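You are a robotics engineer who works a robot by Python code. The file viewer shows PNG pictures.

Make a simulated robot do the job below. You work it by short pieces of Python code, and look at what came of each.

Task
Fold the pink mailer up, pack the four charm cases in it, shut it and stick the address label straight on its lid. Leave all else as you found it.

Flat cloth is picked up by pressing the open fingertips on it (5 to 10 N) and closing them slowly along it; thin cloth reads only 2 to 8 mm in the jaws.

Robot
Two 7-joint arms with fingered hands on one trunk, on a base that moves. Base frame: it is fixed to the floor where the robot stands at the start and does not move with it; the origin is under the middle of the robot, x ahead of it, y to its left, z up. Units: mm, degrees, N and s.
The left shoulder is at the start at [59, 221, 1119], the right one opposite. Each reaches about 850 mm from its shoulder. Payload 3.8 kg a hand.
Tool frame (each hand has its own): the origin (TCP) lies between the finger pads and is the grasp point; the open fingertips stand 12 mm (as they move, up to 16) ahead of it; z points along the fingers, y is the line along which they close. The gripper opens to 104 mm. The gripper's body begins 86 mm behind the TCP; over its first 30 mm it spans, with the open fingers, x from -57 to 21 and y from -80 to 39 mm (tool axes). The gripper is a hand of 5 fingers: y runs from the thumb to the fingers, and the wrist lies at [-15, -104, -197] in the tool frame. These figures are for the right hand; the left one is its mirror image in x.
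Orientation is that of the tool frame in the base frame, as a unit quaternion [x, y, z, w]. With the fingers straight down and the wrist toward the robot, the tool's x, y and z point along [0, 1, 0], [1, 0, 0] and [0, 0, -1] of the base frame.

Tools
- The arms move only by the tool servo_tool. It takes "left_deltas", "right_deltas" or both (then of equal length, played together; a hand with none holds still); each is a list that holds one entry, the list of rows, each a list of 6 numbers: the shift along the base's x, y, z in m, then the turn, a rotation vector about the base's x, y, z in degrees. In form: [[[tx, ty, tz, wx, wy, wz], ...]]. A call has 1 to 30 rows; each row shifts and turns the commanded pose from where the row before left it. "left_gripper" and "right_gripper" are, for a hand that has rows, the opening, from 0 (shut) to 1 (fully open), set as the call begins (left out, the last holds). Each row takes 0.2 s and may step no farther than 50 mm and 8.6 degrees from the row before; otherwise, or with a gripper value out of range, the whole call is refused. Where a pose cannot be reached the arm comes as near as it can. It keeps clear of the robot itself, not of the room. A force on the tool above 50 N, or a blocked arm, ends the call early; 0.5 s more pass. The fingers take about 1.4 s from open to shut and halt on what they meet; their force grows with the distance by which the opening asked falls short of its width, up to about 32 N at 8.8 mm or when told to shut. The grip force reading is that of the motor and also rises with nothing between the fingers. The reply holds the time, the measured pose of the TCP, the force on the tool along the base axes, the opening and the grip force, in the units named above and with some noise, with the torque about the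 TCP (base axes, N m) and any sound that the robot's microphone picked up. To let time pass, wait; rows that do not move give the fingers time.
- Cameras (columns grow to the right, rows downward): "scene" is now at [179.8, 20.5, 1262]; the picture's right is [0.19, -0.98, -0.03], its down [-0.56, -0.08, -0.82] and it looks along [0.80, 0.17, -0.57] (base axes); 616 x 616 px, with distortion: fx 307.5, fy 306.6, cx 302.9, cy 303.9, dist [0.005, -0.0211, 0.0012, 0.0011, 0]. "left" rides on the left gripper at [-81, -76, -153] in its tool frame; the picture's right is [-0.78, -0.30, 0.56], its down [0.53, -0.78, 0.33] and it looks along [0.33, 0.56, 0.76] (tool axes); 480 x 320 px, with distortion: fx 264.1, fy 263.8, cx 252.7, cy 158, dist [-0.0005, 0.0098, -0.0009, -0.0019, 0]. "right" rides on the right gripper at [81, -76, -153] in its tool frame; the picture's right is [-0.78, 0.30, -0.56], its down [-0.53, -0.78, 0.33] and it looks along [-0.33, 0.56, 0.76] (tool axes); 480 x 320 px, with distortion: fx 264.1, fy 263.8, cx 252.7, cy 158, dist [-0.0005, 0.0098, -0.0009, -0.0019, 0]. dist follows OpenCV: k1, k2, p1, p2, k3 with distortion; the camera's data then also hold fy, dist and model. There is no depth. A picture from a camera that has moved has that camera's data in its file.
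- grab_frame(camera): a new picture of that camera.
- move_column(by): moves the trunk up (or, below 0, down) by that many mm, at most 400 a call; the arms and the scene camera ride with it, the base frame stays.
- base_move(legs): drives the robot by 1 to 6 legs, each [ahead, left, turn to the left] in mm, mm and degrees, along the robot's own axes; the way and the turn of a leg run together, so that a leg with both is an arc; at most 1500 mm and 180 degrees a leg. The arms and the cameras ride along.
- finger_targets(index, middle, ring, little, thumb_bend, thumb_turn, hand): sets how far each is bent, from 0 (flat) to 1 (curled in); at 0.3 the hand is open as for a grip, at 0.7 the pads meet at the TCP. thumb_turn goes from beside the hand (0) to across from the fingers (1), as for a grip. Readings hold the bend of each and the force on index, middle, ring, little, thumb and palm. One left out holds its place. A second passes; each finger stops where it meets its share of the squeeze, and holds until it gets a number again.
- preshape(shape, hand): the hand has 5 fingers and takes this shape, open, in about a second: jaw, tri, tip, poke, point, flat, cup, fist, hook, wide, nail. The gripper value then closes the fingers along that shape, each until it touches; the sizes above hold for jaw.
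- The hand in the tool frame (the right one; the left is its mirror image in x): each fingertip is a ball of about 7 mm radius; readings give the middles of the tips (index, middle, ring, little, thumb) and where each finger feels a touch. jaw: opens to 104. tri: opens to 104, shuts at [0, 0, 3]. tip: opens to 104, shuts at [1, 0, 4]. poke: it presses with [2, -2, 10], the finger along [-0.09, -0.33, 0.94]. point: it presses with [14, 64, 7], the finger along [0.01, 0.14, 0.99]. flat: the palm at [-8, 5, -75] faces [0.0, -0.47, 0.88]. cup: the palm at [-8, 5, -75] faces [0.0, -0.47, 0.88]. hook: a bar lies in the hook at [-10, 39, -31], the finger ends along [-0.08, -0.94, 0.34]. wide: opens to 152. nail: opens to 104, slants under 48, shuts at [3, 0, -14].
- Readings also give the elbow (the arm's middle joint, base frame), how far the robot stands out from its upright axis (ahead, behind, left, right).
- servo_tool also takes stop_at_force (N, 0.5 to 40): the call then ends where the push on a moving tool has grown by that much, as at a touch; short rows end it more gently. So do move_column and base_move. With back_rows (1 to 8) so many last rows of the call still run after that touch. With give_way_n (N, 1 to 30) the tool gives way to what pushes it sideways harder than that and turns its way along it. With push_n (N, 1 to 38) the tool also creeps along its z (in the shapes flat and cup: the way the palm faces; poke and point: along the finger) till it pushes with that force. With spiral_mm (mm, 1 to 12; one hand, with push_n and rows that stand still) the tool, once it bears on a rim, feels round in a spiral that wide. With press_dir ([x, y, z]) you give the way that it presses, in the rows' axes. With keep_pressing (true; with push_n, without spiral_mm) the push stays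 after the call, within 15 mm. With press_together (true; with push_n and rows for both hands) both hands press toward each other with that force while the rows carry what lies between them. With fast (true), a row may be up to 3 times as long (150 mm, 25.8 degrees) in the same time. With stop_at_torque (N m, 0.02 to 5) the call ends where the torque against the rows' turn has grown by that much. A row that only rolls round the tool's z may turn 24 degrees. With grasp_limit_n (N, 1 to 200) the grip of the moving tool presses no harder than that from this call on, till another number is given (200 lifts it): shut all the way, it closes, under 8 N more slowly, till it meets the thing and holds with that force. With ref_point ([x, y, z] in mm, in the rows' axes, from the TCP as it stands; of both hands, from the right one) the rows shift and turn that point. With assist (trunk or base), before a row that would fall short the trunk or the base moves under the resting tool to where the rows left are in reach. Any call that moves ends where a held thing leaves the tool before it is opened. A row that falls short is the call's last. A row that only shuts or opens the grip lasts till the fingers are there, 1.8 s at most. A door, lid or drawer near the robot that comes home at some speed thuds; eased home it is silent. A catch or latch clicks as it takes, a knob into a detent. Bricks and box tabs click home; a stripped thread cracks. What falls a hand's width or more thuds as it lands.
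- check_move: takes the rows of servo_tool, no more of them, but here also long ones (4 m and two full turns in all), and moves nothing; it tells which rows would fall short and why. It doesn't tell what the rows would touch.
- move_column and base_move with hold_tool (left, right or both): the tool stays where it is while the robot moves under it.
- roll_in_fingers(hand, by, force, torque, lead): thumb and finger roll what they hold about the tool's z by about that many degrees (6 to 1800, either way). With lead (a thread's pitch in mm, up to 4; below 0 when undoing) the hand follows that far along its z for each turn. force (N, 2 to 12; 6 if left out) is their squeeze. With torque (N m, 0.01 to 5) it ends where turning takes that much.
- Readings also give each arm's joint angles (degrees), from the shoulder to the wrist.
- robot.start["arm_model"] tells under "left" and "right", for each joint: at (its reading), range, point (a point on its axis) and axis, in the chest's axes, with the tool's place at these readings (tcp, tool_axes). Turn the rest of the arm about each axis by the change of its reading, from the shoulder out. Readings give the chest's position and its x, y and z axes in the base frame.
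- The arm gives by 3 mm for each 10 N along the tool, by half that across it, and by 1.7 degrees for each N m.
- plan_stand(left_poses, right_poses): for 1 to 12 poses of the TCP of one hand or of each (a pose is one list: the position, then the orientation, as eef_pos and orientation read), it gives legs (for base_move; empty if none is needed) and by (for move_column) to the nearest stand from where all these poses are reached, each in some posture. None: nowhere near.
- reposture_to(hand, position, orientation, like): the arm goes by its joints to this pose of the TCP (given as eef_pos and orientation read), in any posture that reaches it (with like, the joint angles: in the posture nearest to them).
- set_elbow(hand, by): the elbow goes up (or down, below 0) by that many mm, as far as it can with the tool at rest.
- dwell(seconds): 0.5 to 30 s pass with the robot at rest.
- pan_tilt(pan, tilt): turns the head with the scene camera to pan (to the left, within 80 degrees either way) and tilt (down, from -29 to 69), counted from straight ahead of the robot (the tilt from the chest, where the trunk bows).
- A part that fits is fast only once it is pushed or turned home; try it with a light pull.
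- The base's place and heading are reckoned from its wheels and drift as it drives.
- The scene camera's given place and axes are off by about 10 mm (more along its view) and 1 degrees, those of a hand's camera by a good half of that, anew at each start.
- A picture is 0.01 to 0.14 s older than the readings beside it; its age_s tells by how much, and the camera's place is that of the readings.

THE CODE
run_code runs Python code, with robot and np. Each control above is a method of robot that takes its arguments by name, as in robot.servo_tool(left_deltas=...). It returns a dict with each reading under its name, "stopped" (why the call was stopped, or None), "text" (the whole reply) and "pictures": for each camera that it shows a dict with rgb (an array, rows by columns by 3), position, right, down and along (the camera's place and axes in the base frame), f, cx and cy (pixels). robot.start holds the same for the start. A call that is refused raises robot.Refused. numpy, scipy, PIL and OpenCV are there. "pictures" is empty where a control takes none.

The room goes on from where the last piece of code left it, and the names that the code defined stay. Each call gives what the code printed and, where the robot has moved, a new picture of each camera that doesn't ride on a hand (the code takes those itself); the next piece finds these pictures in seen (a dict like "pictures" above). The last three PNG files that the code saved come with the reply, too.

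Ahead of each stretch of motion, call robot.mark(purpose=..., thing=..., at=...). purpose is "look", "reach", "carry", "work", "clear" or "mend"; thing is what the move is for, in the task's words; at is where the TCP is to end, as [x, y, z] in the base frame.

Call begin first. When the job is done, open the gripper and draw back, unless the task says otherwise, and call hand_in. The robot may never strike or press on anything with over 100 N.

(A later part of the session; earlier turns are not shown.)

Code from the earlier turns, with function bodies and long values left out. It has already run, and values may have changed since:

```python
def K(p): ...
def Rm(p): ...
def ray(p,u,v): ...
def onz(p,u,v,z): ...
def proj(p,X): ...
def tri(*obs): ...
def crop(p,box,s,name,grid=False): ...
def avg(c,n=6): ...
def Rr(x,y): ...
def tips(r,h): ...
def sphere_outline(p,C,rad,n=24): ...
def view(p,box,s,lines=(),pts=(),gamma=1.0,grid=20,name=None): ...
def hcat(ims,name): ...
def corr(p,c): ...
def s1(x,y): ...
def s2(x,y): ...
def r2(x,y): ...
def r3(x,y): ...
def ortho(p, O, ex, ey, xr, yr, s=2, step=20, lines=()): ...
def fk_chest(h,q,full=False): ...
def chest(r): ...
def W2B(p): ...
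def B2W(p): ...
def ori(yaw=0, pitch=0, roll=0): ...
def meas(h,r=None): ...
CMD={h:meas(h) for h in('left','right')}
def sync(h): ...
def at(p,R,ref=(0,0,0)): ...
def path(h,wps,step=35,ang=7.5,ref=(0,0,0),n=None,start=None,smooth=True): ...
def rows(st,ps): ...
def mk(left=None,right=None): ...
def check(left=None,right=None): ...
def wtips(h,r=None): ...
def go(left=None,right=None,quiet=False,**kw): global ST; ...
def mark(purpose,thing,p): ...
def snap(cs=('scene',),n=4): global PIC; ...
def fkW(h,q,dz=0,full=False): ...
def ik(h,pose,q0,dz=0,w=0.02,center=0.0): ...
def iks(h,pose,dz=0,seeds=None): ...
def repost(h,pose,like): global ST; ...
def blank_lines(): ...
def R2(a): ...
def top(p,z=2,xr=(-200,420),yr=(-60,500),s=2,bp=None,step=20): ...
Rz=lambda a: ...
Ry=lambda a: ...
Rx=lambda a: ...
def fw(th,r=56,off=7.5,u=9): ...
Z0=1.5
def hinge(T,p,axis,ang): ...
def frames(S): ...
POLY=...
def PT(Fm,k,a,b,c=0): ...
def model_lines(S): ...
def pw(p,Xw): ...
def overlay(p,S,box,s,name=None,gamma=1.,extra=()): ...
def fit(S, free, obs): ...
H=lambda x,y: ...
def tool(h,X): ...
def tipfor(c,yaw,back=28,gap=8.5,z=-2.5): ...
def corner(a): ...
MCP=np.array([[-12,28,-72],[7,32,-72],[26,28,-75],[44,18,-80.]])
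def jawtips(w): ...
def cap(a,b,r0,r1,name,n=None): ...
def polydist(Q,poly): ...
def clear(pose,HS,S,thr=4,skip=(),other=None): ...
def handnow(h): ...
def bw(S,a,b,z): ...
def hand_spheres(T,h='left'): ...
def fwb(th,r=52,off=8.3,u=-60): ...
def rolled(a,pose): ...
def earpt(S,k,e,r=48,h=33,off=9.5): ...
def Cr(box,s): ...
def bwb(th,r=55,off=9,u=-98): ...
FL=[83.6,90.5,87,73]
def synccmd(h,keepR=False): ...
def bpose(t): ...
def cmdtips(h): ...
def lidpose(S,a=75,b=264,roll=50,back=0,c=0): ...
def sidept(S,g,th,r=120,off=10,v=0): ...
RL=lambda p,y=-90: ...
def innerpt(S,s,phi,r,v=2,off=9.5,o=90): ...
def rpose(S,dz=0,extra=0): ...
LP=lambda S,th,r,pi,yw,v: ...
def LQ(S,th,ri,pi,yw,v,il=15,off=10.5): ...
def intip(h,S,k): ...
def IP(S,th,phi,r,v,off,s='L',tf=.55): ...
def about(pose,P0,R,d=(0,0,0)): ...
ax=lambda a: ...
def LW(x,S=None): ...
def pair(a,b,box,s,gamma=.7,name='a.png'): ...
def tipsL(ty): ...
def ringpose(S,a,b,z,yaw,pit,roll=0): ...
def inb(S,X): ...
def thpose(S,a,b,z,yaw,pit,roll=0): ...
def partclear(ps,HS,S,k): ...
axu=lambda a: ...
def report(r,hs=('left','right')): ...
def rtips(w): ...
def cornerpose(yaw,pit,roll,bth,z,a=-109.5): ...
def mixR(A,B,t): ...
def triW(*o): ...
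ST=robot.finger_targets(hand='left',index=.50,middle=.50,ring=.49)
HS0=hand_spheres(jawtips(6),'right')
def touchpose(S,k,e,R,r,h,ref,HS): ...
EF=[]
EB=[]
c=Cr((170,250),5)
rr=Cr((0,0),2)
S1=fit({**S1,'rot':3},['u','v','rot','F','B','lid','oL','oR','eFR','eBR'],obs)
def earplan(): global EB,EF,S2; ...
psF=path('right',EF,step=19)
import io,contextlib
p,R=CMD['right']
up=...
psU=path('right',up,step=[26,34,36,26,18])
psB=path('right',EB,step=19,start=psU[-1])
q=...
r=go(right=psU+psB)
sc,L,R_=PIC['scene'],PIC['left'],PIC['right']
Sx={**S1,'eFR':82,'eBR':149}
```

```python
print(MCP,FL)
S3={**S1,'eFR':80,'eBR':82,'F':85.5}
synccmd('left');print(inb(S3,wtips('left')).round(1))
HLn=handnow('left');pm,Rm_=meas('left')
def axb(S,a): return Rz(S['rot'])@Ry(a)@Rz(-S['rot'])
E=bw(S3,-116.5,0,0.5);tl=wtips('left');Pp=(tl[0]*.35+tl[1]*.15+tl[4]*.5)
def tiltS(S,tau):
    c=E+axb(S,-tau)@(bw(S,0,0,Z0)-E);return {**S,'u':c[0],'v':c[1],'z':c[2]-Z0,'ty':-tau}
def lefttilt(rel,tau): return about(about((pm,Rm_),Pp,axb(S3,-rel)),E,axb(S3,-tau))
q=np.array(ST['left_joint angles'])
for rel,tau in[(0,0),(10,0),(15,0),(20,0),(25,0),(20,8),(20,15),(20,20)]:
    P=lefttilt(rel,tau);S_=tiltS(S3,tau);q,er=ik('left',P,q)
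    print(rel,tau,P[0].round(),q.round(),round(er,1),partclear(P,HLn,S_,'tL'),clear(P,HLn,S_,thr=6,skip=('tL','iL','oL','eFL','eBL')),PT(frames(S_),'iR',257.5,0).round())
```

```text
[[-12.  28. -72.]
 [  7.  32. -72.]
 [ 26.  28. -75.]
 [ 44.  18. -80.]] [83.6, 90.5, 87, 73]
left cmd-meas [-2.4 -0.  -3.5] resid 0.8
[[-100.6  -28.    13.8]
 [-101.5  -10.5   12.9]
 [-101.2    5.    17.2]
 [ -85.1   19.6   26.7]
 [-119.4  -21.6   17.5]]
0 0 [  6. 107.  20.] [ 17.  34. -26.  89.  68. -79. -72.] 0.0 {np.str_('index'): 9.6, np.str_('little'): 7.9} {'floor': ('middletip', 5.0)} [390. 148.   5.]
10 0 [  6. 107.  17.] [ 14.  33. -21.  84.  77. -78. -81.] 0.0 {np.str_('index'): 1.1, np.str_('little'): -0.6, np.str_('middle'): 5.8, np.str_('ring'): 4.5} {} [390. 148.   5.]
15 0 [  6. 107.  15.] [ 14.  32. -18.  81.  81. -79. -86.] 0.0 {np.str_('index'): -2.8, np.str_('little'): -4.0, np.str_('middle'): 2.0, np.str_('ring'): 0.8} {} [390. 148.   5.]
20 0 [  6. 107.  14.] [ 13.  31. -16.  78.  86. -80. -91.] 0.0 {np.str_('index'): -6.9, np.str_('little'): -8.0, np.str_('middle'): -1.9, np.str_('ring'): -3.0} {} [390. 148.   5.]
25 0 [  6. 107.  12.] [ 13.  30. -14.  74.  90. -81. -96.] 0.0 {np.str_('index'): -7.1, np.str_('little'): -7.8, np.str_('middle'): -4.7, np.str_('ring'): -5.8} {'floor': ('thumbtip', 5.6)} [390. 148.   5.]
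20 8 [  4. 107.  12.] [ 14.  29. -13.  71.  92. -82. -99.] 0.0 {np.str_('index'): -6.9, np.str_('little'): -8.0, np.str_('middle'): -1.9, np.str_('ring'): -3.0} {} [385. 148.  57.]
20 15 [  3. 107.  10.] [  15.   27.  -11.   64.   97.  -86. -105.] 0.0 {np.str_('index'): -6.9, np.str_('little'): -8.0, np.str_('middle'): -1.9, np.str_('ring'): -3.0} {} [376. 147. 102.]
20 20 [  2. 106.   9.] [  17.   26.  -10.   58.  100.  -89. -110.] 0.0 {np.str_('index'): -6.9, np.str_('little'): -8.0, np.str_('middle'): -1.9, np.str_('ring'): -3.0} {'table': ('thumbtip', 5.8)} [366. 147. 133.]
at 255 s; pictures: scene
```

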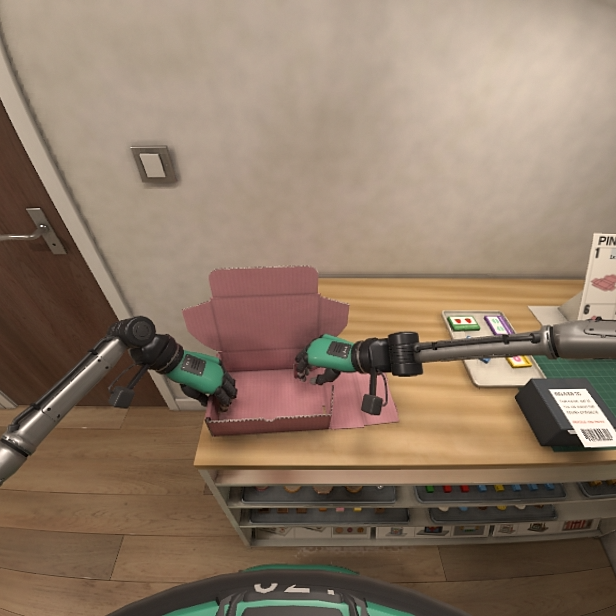

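```python
W=44;HSw=hand_spheres(jawtips(W),'right');Tw=rtips(W)
def dpanel(P,HS,S,ks,sel=None):
    Pp_,rad,nm=HS;X=P[0]+Pp_@P[1].T;best=(1e9,None,None)
    for k in ks:
        Tm=frames(S)[k];Q=(X-Tm[:3,3])@Tm[:3,:3];d=polydist(Q,POLY[k])-rad-.9
        if sel is not None:d=np.where(sel,d,1e9)
        i=d.argmin()
        if d[i]<best[0]:best=(round(float(d[i]),1),str(nm[i]),k+str(Q[i,:2].round().tolist()))
    return best
def Sphi(S,th,phi):
    t=min(72,phi*.5);return {**S,'oR':th,'tR':t,'iR':phi-t}
def pushpose(S,th,phi,r,pit,yaw=84,b=6,HS=None,T=None):
    HS=HS or HSw;T=Tw if T is None else T
    S_=Sphi(S,th,phi);Tm=frames(S_)['iR'];n=Tm[:3,2];R=ori(yaw+S['rot'],pit,0)
    p,_=at(PT(frames(S_),'iR',191.5+r,b,-75),R,T[1]);sel=np.array(['thumb' not in x and x not in('wrist','camera','bracket') for x in HS[2]])
    for it in range(90):
        d=dpanel((p,R),HS,S_,['iR'],sel)
        if d[0]<.2:break
        p=p+n*min(d[0],3)
    return (p,R),S_,d
thumb=np.array(['thumb' in x for x in HSw[2]])
q=np.array(ST['right_joint angles']);RA=[]
for tau,th,phi,r_,pit in[(16,0,0,18,33),(12,14,0,22,36),(7,30,0,28,39),(2,46,0,34,42),(0,60,0,38,43),(0,75,0,42,43),(0,87,6,44,42),(0,88,30,43,39),(0,88,55,41,35),(0,88,75,41,30),(0,88,90,41,22),(0,88,105,43,10),(0,88,120,47,-3),(0,88,135,51,-13)]:
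    P,S_,d=pushpose(tiltS(S3,tau) if tau else S3,th,phi,r_,pit)
    if th>70:S_={**S_,'eFR':88,'eBR':88}
    q,er=ik('right',P,q);RA.append((tau,P,S_))
    print(tau,th,phi,P[0].round(),d,'thumb',dpanel(P,HSw,S_,['oR','tR'],thumb),q.round(),round(er,1),clear(P,HSw,S_,thr=6,skip=('iR','oR','tR')))
```

```text
16 0 0 [371. 139.  21.] (-0.0, 'middle', 'iR[258.0, -1.0]') thumb (109.5, 'thumbtip', 'tR[247.0, -10.0]') [  71.   39. -130.   54.   20.   66.   42.] 0.0 {'table': ('thumbtip', -6.2)}
12 14 0 [376. 140.  36.] (0.1, 'middle', 'iR[259.0, 0.0]') thumb (101.5, 'thumbtip', 'tR[240.0, -10.0]') [  71.   40. -130.   54.   20.   69.   42.] 0.0 {}
7 30 0 [377. 140.  45.] (0.0, 'middle', 'iR[248.0, 4.0]') thumb (96.5, 'thumbtip', 'tR[233.0, -10.0]') [  70.   40. -129.   53.   21.   72.   41.] 0.0 {}
2 46 0 [368. 139.  53.] (0.1, 'middle', 'iR[261.0, 3.0]') thumb (87.2, 'thumbtip', 'tR[225.0, -10.0]') [  69.   40. -127.   53.   23.   74.   41.] 0.0 {}
0 60 0 [346. 138.  72.] (0.0, 'middle', 'iR[262.0, 4.0]') thumb (73.3, 'thumbtip', 'tR[216.0, -9.0]') [  72.   42. -127.   60.   23.   70.   41.] 0.0 {}
0 75 0 [316. 137.  94.] (-0.0, 'middle', 'iR[254.0, 5.0]') thumb (59.3, 'thumbtip', 'tR[206.0, -9.0]') [  76.   43. -127.   69.   22.   63.   42.] 0.0 {}
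0 87 6 [282. 135. 105.] (-0.0, 'indextip', 'iR[235.0, -11.0]') thumb (42.4, 'thumbtip', 'tR[197.0, -10.0]') [  79.   43. -127.   75.   23.   57.   42.] 0.0 {}
0 88 30 [261. 134. 104.] (-0.0, 'indextip', 'iR[235.0, -11.0]') thumb (25.4, 'thumbtip', 'tR[190.0, -10.0]') [  81.   41. -127.   78.   22.   51.   43.] 0.0 {}
0 88 55 [245. 133.  95.] (0.0, 'indextip', 'iR[234.0, -11.0]') thumb (9.6, 'thumbtip', 'tR[182.0, -10.0]') [  82.   39. -129.   80.   21.   46.   45.] 0.0 {}
0 88 75 [236. 132.  85.] (0.1, 'indextip', 'iR[234.0, -11.0]') thumb (1.3, 'thumbtip', 'oR[182.0, -10.0]') [  85.   37. -131.   81.   20.   40.   47.] 0.0 {}
0 88 90 [232. 132.  78.] (-0.0, 'indextip', 'iR[234.0, -11.0]') thumb (0.2, 'thumbtip', 'oR[178.0, -11.0]') [  90.   33. -136.   84.   18.   33.   52.] 0.0 {'eFR': ('thumbtip', 3.8)}
0 88 105 [230. 131.  72.] (0.0, 'indextip', 'iR[236.0, -11.0]') thumb (-0.1, 'thumbtip', 'oR[178.0, -11.0]') [  99.   24. -145.   87.   17.   25.   62.] 0.0 {'eFR': ('thumbtip', 3.4)}
0 88 120 [227. 131.  64.] (0.0, 'middletip', 'iR[239.0, 6.0]') thumb (-1.4, 'thumbtip', 'oR[177.0, -11.0]') [ 103.   16. -147.   87.   -5.   20.   90.] 0.1 {'eFR': ('thumbtip', 1.9)}
0 88 135 [228. 132.  55.] (-0.0, 'middletip', 'iR[242.0, 6.0]') thumb (-0.7, 'thumbtip', 'oR[173.0, -11.0]') [ 103.   10. -147.   85.  -28.   22.  117.] 0.0 {'eFR': ('thumbtip', 2.0)}
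at 255 s; pictures: none, as the robot has not moved
```

```python
p,R=CMD['right'];Rpre=ori(84+S3['rot'],28,0)
wps=[(p+[6,-14,22],R),(np.array([256,138,95.]),mixR(R,Rpre,.3)),(np.array([340,138,92.]),mixR(R,Rpre,.65)),(np.array([418,140,66.]),Rpre),(np.array([432,140,48.]),Rpre),(np.array([428,140,30.]),Rpre)]
psR=path('right',wps,step=[24,32,42,40,14,9]);n=len(psR)
angs=np.interp(np.arange(1,n+1),[0,2,n-4,n],[0,0,10,30])
dz=np.interp(np.arange(1,n+1),[0,2,5,n],[-3.5,-3.5,-1.5,-1.0])
psL=[];q=np.array(ST['right_joint angles'])
for i,(a_,x) in enumerate(zip(angs,psR)):
    rel,tau=min(a_,11),max(0,a_-11);P=lefttilt(rel,tau);psL.append((P[0]+[-1,0,dz[i]],P[1]))
    q,er=ik('right',x,q);print(round(tau,1),x[0].round(),q.round(),clear(x,HSw if i>1 else HS0,{**tiltS(S3,tau),'eBR':[130,82][min(i,1)]},thr=8))
check(left=psL,right=psR)
```

```text
0 [217. 146.  63.] [  80.   40. -122.   94.   32.    7.   42.] {'eFR': ('thumb', 6.6), 'eBR': ('ringtip', -1.9)}
0 [234. 140.  85.] [  87.   42. -128.   96.   30.   12.   45.] {}
0 [263. 138.  95.] [  92.   44. -134.   95.   26.   21.   47.] {}
0 [303. 138.  94.] [  93.   46. -138.   91.   23.   31.   48.] {}
0 [344. 138.  92.] [  93.   48. -141.   85.   20.   42.   48.] {}
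0 [386. 139.  81.] [  90.   48. -141.   76.   18.   53.   47.] {}
0 [417. 140.  67.] [  85.   46. -141.   65.   18.   63.   45.] {}
4.0 [428. 140.  56.] [  82.   45. -140.   61.   18.   66.   44.] {}
9.0 [432. 140.  46.] [  80.   44. -140.   58.   19.   68.   43.] {}
14.0 [431. 140.  38.] [  78.   42. -139.   56.   20.   68.   42.] {}
19.0 [428. 140.  30.] [  77.   41. -139.   54.   20.   68.   42.] {'table': ('thumbtip', 5.3)}
CHECK every row is in reach
left fingertips at the last pose, as now bent (base frame): [[523.0, 575.0, 869.0], [540.0, 577.0, 870.0], [555.0, 582.0, 873.0], [571.0, 575.0, 889.0], [526.0, 594.0, 864.0]]
right fingertips at the last pose, as now bent (base frame): [[606.0, 191.0, 881.0], [624.0, 192.0, 881.0], [640.0, 192.0, 885.0], [654.0, 190.0, 897.0], [614.0, 172.0, 872.0]]
at 255 s; pictures: scene
```

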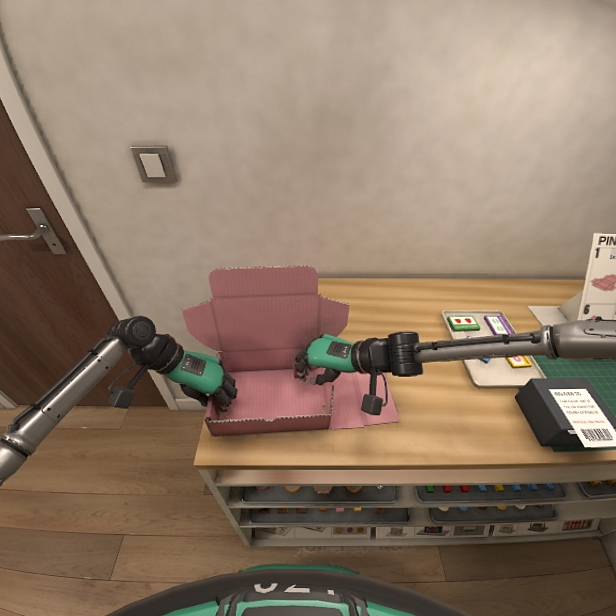

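```python
psR[-1]=(psR[-1][0]+[0,0,3],psR[-1][1])
mark('reach','pink mailer: right side flap',psR[-1][0])
r=go(left=psL,right=psR)
print(r['left_fingertips'])
snap(('scene','left','right'),3)
sc,L,R_=PIC['scene'],PIC['left'],PIC['right']
Sx=tiltS(S3,19)
overlay(sc,Sx,(120,230,480,480),3,'a.png',.8)
overlay(L,Sx,(0,0,480,320),2,'b.png',.7)
overlay(R_,Sx,(0,0,480,320),2,'c.png',.7)
```

```text
t 257.8 stopped: None
  > left_touch: [[-6.2, 24.4, 3.3], [10.7, 22.2, 2.5], [27.2, 21.3, -1.9], [44.4, 20.9, -52.3], [-0.4, 13.8, 0.4]]
  > left joints allow a turn about the tool's z of: [90.0, -150.0]
  > right joints allow a turn about the tool's z of: [250.0, -360.0]
left W [-1.000e-01  1.083e+02  1.090e+01] err [-0.1  1.8 -0.1] [-0.3  0.4 -0.1] F [0.7 0.2 1.4] w 13.1 ff [14.1, 5.3, 3.7, 1.7, 23.5, 0.1] q [  14   29  -13   69   94  -83 -100]
right W [427.2 139.5  32.7] err [-0.8 -0.5 -0.3] [ 0.5 -1.1  0.1] F [-0.3 -0.6  0. ] w 5.9 ff [0.1, 0.1, 0.0, 0.0, 0.1, 0.0] q [  71   48 -122   58    3   64   49]
[[-5.9, 27.3, 4.0], [11.5, 26.3, 3.4], [28.2, 24.8, -0.6], [42.5, 39.8, -11.6], [-0.5, 9.1, -0.1]]
at 258 s; pictures: scene, a.png, b.png, c.png
```

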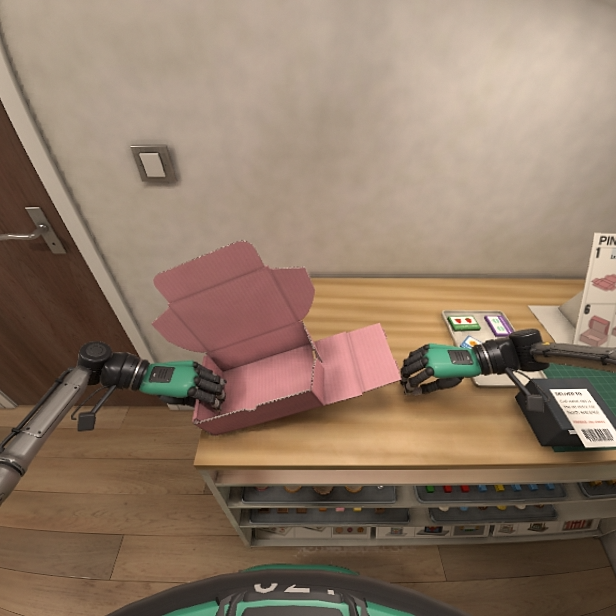

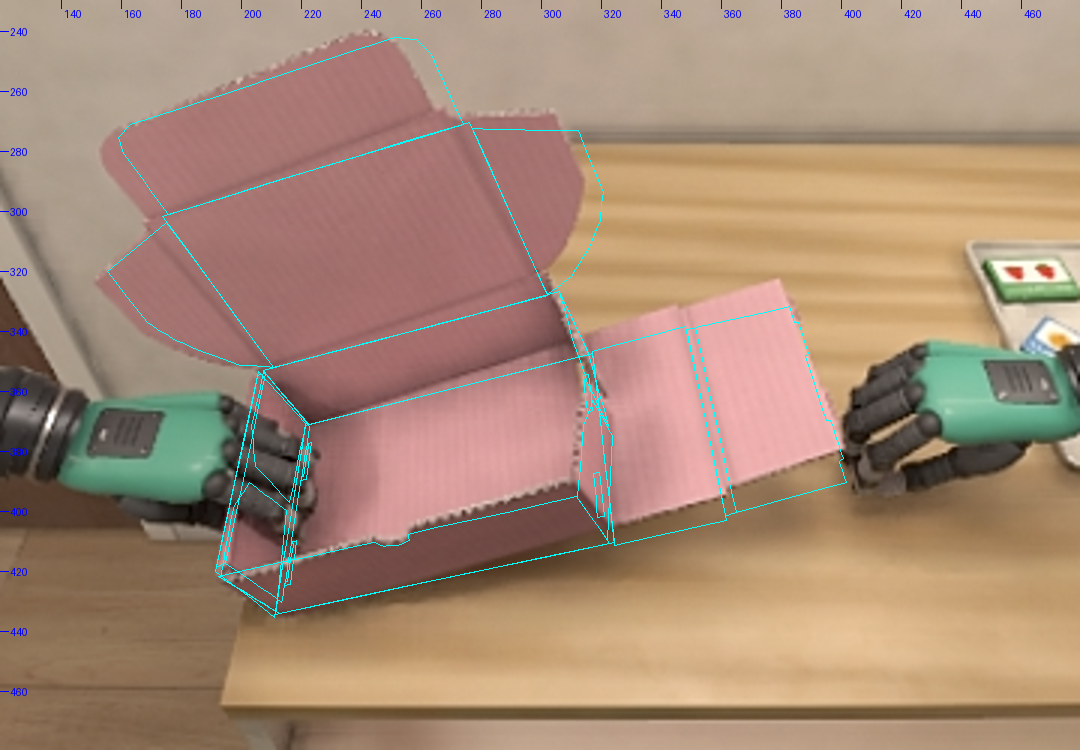

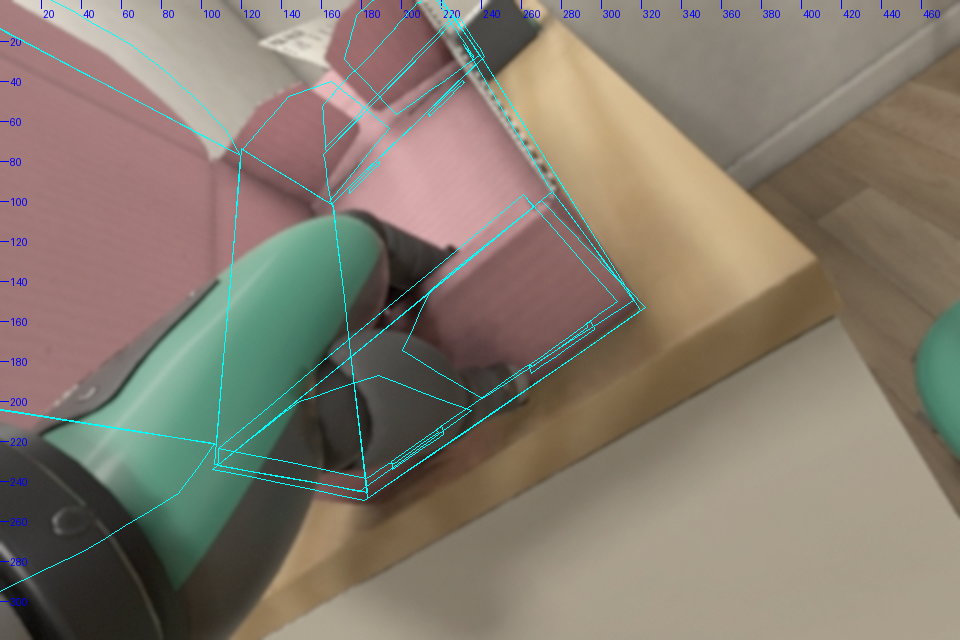

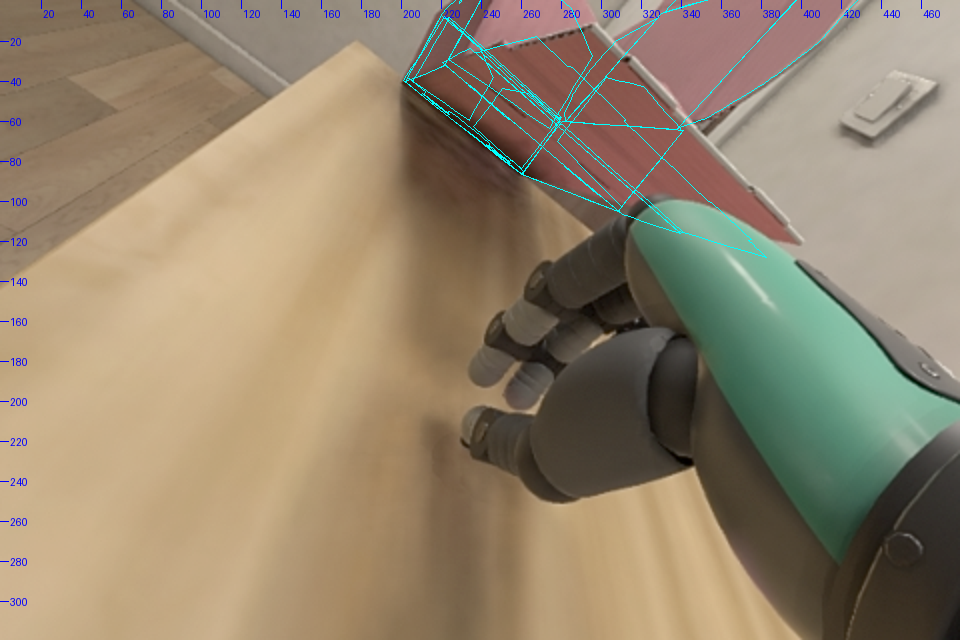

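```python
seq=[(14,8,12,33),(9,22,18,37),(4,38,26,41),(0,54,34,43),(0,68,39,43),(0,82,43,43)]
RP=[pushpose(tiltS(S3,tau) if tau else S3,th,0,r_,pit)[0] for tau,th,r_,pit in seq]
print([x[0].round() for x in RP])
first=path('right',[(RP[0][0]+[0,0,2],RP[0][1])],step=24)
psR=list(first);psL=[CMD['left']]*len(first)
def LP(a_,dz):
    rel,tau=min(a_,11),max(0,a_-11);P=lefttilt(rel,tau);return (P[0]+[-1.5,0,dz],P[1])
la=[30,23,17,11,5,0];ldz=[-1,-1,-1.5,-2,-3,-3.5]
for i in range(len(RP)-1):
    for s in(.5,1):
        psR.append(((1-s)*RP[i][0]+s*RP[i+1][0],mixR(RP[i][1],RP[i+1][1],s)))
        psL.append(LP((1-s)*la[i]+s*la[i+1],(1-s)*ldz[i]+s*ldz[i+1]))
print(len(psR),clear(psR[len(first)-1],HSw,tiltS(S3,21.5),thr=12))
check(left=psL,right=psR)
mark('work','pink mailer: right side wall up',psR[-1][0])
r=go(left=psL,right=psR,right_gripper=44/152)
print(r['left_fingertips'],r['right_fingertips'])
snap(('scene','left','right'),3)
sc,L,R_=PIC['scene'],PIC['left'],PIC['right']
Sx={**S3,'oR':82,'eFR':84,'eBR':84}
overlay(sc,Sx,(170,250,430,480),5,'a.png',.8)
overlay(L,Sx,(0,0,480,320),2,'b.png',.7)
overlay(R_,Sx,(0,0,480,320),2,'c.png',.7)
```

```text
[array([368., 139.,  27.]), array([372., 140.,  34.]), array([370., 140.,  43.]), array([356., 139.,  58.]), array([330., 137.,  84.]), array([300., 136., 100.])]
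13 {'table': ('thumbtip', 2.0)}
CHECK every row is in reach
left fingertips at the last pose, as now bent (base frame): [[524.0, 569.0, 860.0], [541.0, 572.0, 861.0], [557.0, 576.0, 864.0], [573.0, 562.0, 874.0], [527.0, 588.0, 866.0]]
right fingertips at the last pose, as now bent (base frame): [[585.0, 317.0, 954.0], [603.0, 318.0, 954.0], [619.0, 318.0, 958.0], [634.0, 312.0, 968.0], [593.0, 301.0, 941.0]]
t 261.0 stopped: None
  > left_touch: [[-5.7, 23.3, 4.2], [11.4, 20.5, 4.4], [27.2, 18.3, 0.0], -, [1.0, 11.3, 0.0]]
  > right_touch: [-, [-10.3, 48.1, -3.4], -, -, -]
  > left joints allow a turn about the tool's z of: [130.0, -120.0]
  > right joints allow a turn about the tool's z of: [60.0, -250.0]
left W [  6.  108.9  20.3] err [1.7 2.2 3.7] [ 0.1 -0.4  0.5] F [ 1.9 -0.7  9.5] w 13.2 ff [18.1, 5.1, 2.9, 0.0, 23.7, 0.1] q [ 17  34 -26  88  68 -79 -72]
right W [299.7 134.9  99. ] err [ 0.1 -1.  -1.4] [ 0.5 -1.3 -0.3] F [ 1.3  0.1 -1.6] w 43.3 ff [0.0, 1.4, 0.0, 0.0, 0.1, 0.0] q [  71   47 -114   74   11   57   48]
[[-6.1, 25.8, 2.1], [10.8, 25.8, 1.7], [27.5, 23.1, -1.1], [42.5, 39.8, -11.6], [-1.2, 7.8, 1.4]] [[5.3, 28.2, 3.9], [-10.8, 28.2, 3.2], [-28.1, 28.9, 0.3], [-42.2, 31.5, -11.7], [0.3, -30.4, 2.6]]
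at 261 s; pictures: scene, a.png, b.png, c.png
```

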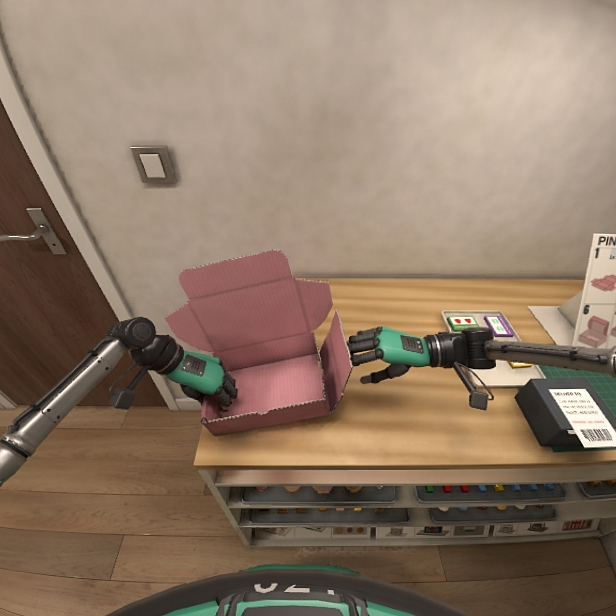

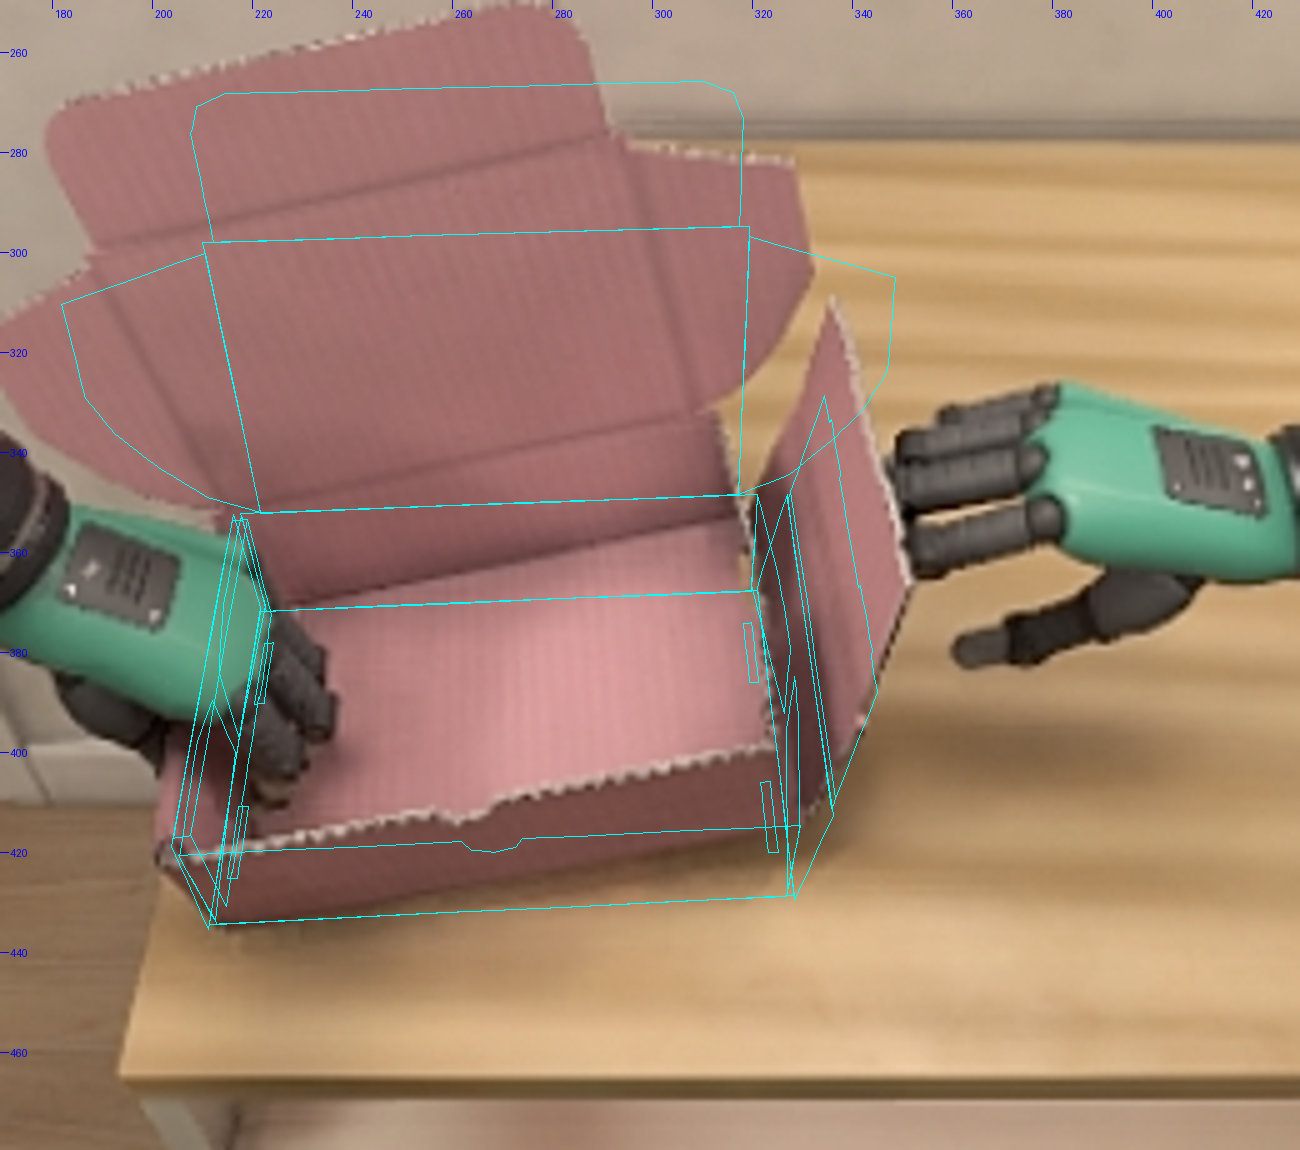

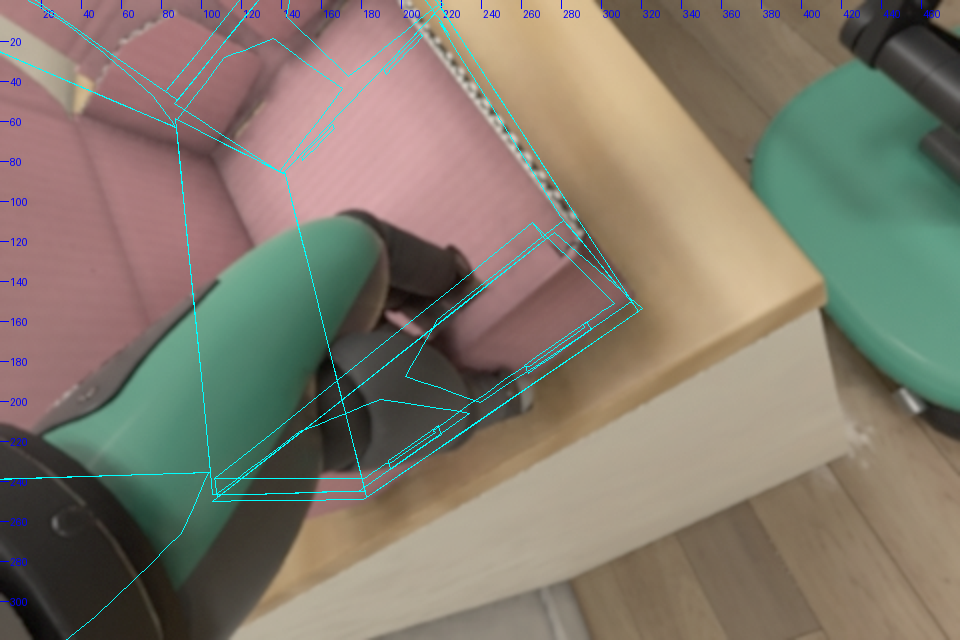

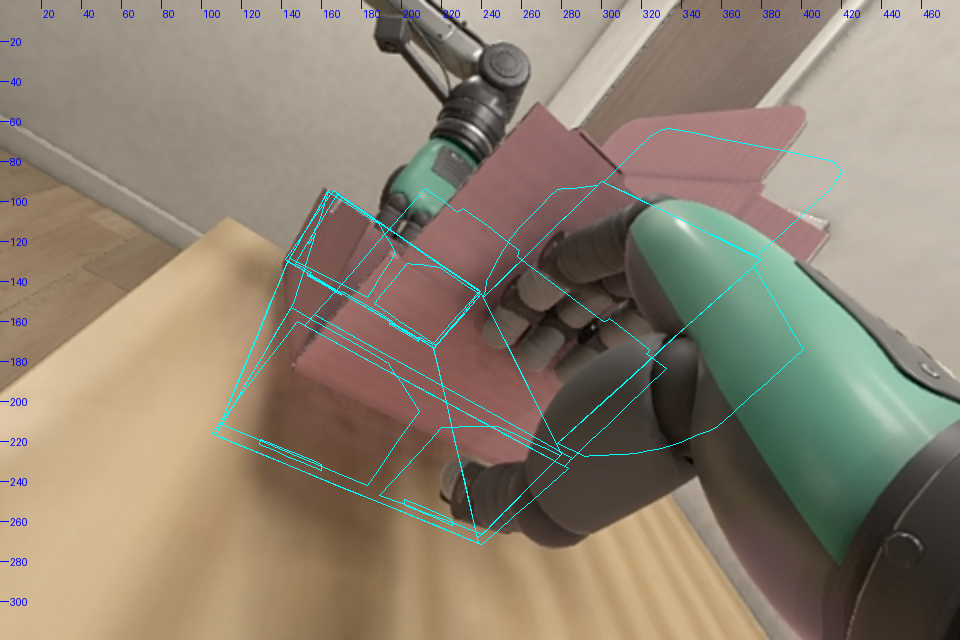

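```python
obs=[(sc,'lid',-104,285,*c(86,255)),(sc,'lid',104,285,*c(620,131)),(sc,'dR',163,258,*c(795,162)),(sc,'F',-112.5,-142.5,*c(158,860)),(sc,'F',112.5,-142.5,*c(775,748)),(sc,'B',112.5,141.5,*c(712,408)),
(sc,'iR',257.5,68,*c(833,297)),(sc,'iR',257.5,-68,*c(911,581)),(sc,'floor',-115.5,-75,*c(222,932)),(sc,'floor',112.5,73,*c(742,516)),
(R_,'iR',257.5,-68,*rr(539,102)),(R_,'oR',115.5,-75,*rr(292,365)),(R_,'F',-112.5,-142.5,*rr(323,188)),(R_,'floor',-115.5,-75,*rr(283,256)),(R_,'lid',104,285,*rr(765,184)),(R_,'dR',163,258,*rr(829,223)),
(L,'floor',109,55,*rr(238,133)),(L,'floor',109,24,*rr(264,101)),(L,'oL',-185,-75,*rr(570,250))]
S4=fit({**tiltS(S3,10),'oR':68,'tR':4,'iR':4},['u','v','z','rot','ty','tx','oR','iR','F','B','lid'],obs)
overlay(sc,S4,(150,230,430,480),4,'a.png',.8)
HLn=handnow('left');pm,Rm_=meas('left')
print(inb(S4,wtips('left')).round(1),inb(S4,wtips('right')).round(1))
E4=PT(frames(S4),'floor',-116.5,0,-1);print(E4,E)
tl=wtips('left');Pp=(tl[0]*.4+tl[1]*.1+tl[4]*.5)
for a_ in(0,5,10,15,20):
    P=about((pm,Rm_),Pp,axb(S4,a_));print(a_,partclear(P,HLn,S4,'oL'),partclear(P,HLn,S4,'floor'),ik('left',P,ST['left_joint angles'])[0].round())
```

```text
rms 1.41 {'u': 132.4, 'v': 138.4, 'z': 24.2, 'rot': 5.7, 'ty': -11.3, 'tx': -0.1, 'oR': 67.4, 'iR': -3.7, 'F': 83.8, 'B': 86.4, 'lid': -1.9}
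[[-103.7  -25.2   10.9]
 [-102.1   -8.3   11.1]
 [-102.4    8.5   14.3]
 [ -82.2   21.8   19.6]
 [-120.3  -18.7   16.5]] [[156.6 -22.   59.6]
 [159.7  -6.2  59.7]
 [164.2  10.7  61.7]
 [174.3  23.5  70.7]
 [193.2 -23.5  13.5]]
[ 18.9228282  127.01784159   1.83436028] [ 16.12475736 127.89981829   0.5       ]
0 {np.str_('indextip'): 3.9, np.str_('middletip'): 5.5, np.str_('ringtip'): 5.2, np.str_('thumb'): 7.9, np.str_('thumbtip'): -3.6} {np.str_('indextip'): 3.0, np.str_('littletip'): 11.7, np.str_('middle'): 11.0, np.str_('middletip'): 3.2, np.str_('ringtip'): 6.4, np.str_('thumbtip'): 8.8} [ 17.  34. -26.  88.  68. -79. -72.]
5 {np.str_('indextip'): 3.6, np.str_('middletip'): 5.3, np.str_('ringtip'): 5.2, np.str_('thumb'): 5.9, np.str_('thumbtip'): -3.9} {np.str_('index'): 11.1, np.str_('indextip'): 2.3, np.str_('littletip'): 9.1, np.str_('middle'): 8.5, np.str_('middletip'): 2.3, np.str_('ringtip'): 5.6, np.str_('thumbtip'): 9.4} [ 19.  34. -29.  89.  63. -80. -68.]
10 {np.str_('indextip'): 3.3, np.str_('middletip'): 4.9, np.str_('ringtip'): 5.2, np.str_('thumb'): 3.5, np.str_('thumbtip'): -4.2} {np.str_('index'): 9.0, np.str_('indextip'): 1.6, np.str_('littletip'): 6.5, np.str_('middle'): 5.9, np.str_('middletip'): 1.5, np.str_('ring'): 10.4, np.str_('ringtip'): 4.8, np.str_('thumbtip'): 10.0} [ 21.  33. -31.  90.  58. -83. -64.]
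15 {np.str_('indextip'): 2.9, np.str_('middletip'): 4.5, np.str_('ringtip'): 5.0, np.str_('thumb'): -1.1, np.str_('thumbtip'): -4.6} {np.str_('index'): 6.9, np.str_('indextip'): 1.0, np.str_('littletip'): 3.9, np.str_('middle'): 3.3, np.str_('middletip'): 0.8, np.str_('ring'): 7.9, np.str_('ringtip'): 4.0, np.str_('thumbtip'): 10.6} [ 23.  32. -34.  90.  54. -85. -61.]
20 {np.str_('indextip'): 2.5, np.str_('middletip'): 4.0, np.str_('ringtip'): 4.8, np.str_('thumb'): -5.8, np.str_('thumbtip'): -5.0} {np.str_('index'): 4.8, np.str_('indextip'): 0.4, np.str_('littletip'): 1.2, np.str_('middle'): 0.7, np.str_('middletip'): 0.0, np.str_('ring'): 5.4, np.str_('ringtip'): 3.2, np.str_('thumbtip'): 11.1} [ 25.  30. -37.  90.  49. -88. -58.]
at 261 s; pictures: a.png
```

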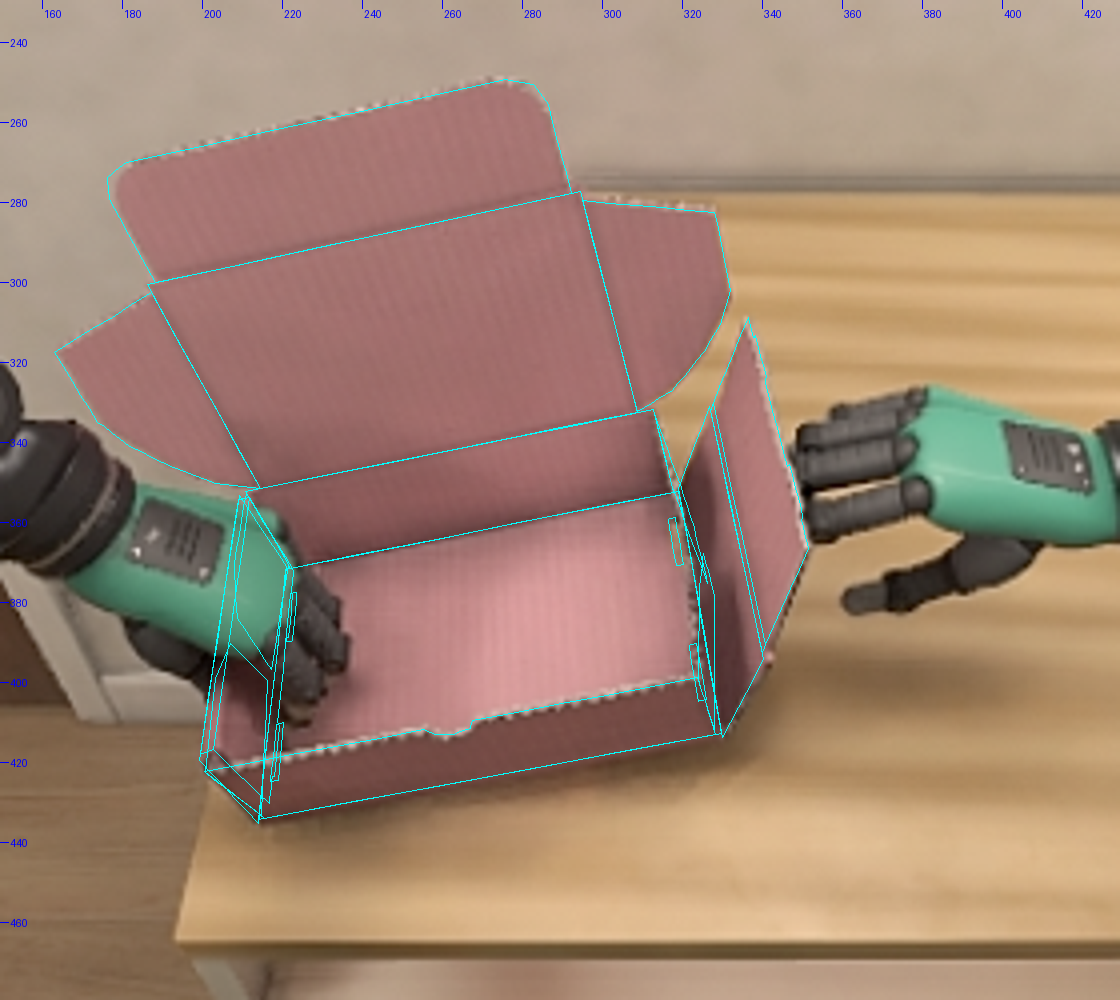

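```python
pc,Rc_=CMD['left']
P=about(about((pc,Rc_),Pp+(pc-pm),axb(S4,7)),E4+(pc-pm),axb(S4,11.3))
P=(P[0]+[0,0,-.5],P[1])
ps=path('left',[P],ang=4.6)
mark('work','pink mailer: floor held flat',P[0])
r=go(left=ps)
print(r['left_fingertips'],r['right_finger forces'])
snap(('scene','left','right'),3)
sc,L,R_=PIC['scene'],PIC['left'],PIC['right']
Sx={**S4,'z':0,'ty':0,'tx':0,'u':135,'oR':82,'iR':0,'tR':0,'eFR':84,'eBR':84}
overlay(sc,Sx,(170,250,430,480),5,'a.png',.8)
overlay(L,Sx,(0,0,480,320),2,'b.png',.7)
overlay(R_,Sx,(0,0,480,320),2,'c.png',.7)
```

```text
t 262.3 stopped: None
  > left_touch: [[-6.6, 24.0, 4.0], [9.5, 23.2, 5.8], [26.8, 19.5, 1.3], -, [-2.3, -0.9, -33.4]]
  > right_touch: [-, [-10.2, 49.1, -2.1], -, -, -]
  > left joints allow a turn about the tool's z of: [130.0, -180.0]
left W [ 10.4 108.3  23.9] err [1.3 1.2 3.5] [ 0.5 -1.8  0. ] F [-2.4 -2.1 10.3] w 14.0 ff [22.1, 7.7, 3.6, 0.1, 36.2, 0.1] q [ 24  32 -36  90  52 -86 -59]
[[-6.2, 27.3, 3.1], [10.6, 27.1, 1.5], [26.4, 23.4, -2.1], [42.5, 39.8, -11.6], [-1.1, 6.3, 1.4]] [0.1, 0.8, 0.0, 0.0, 0.0, 0.0]
at 262 s; pictures: scene, a.png, b.png, c.png
```

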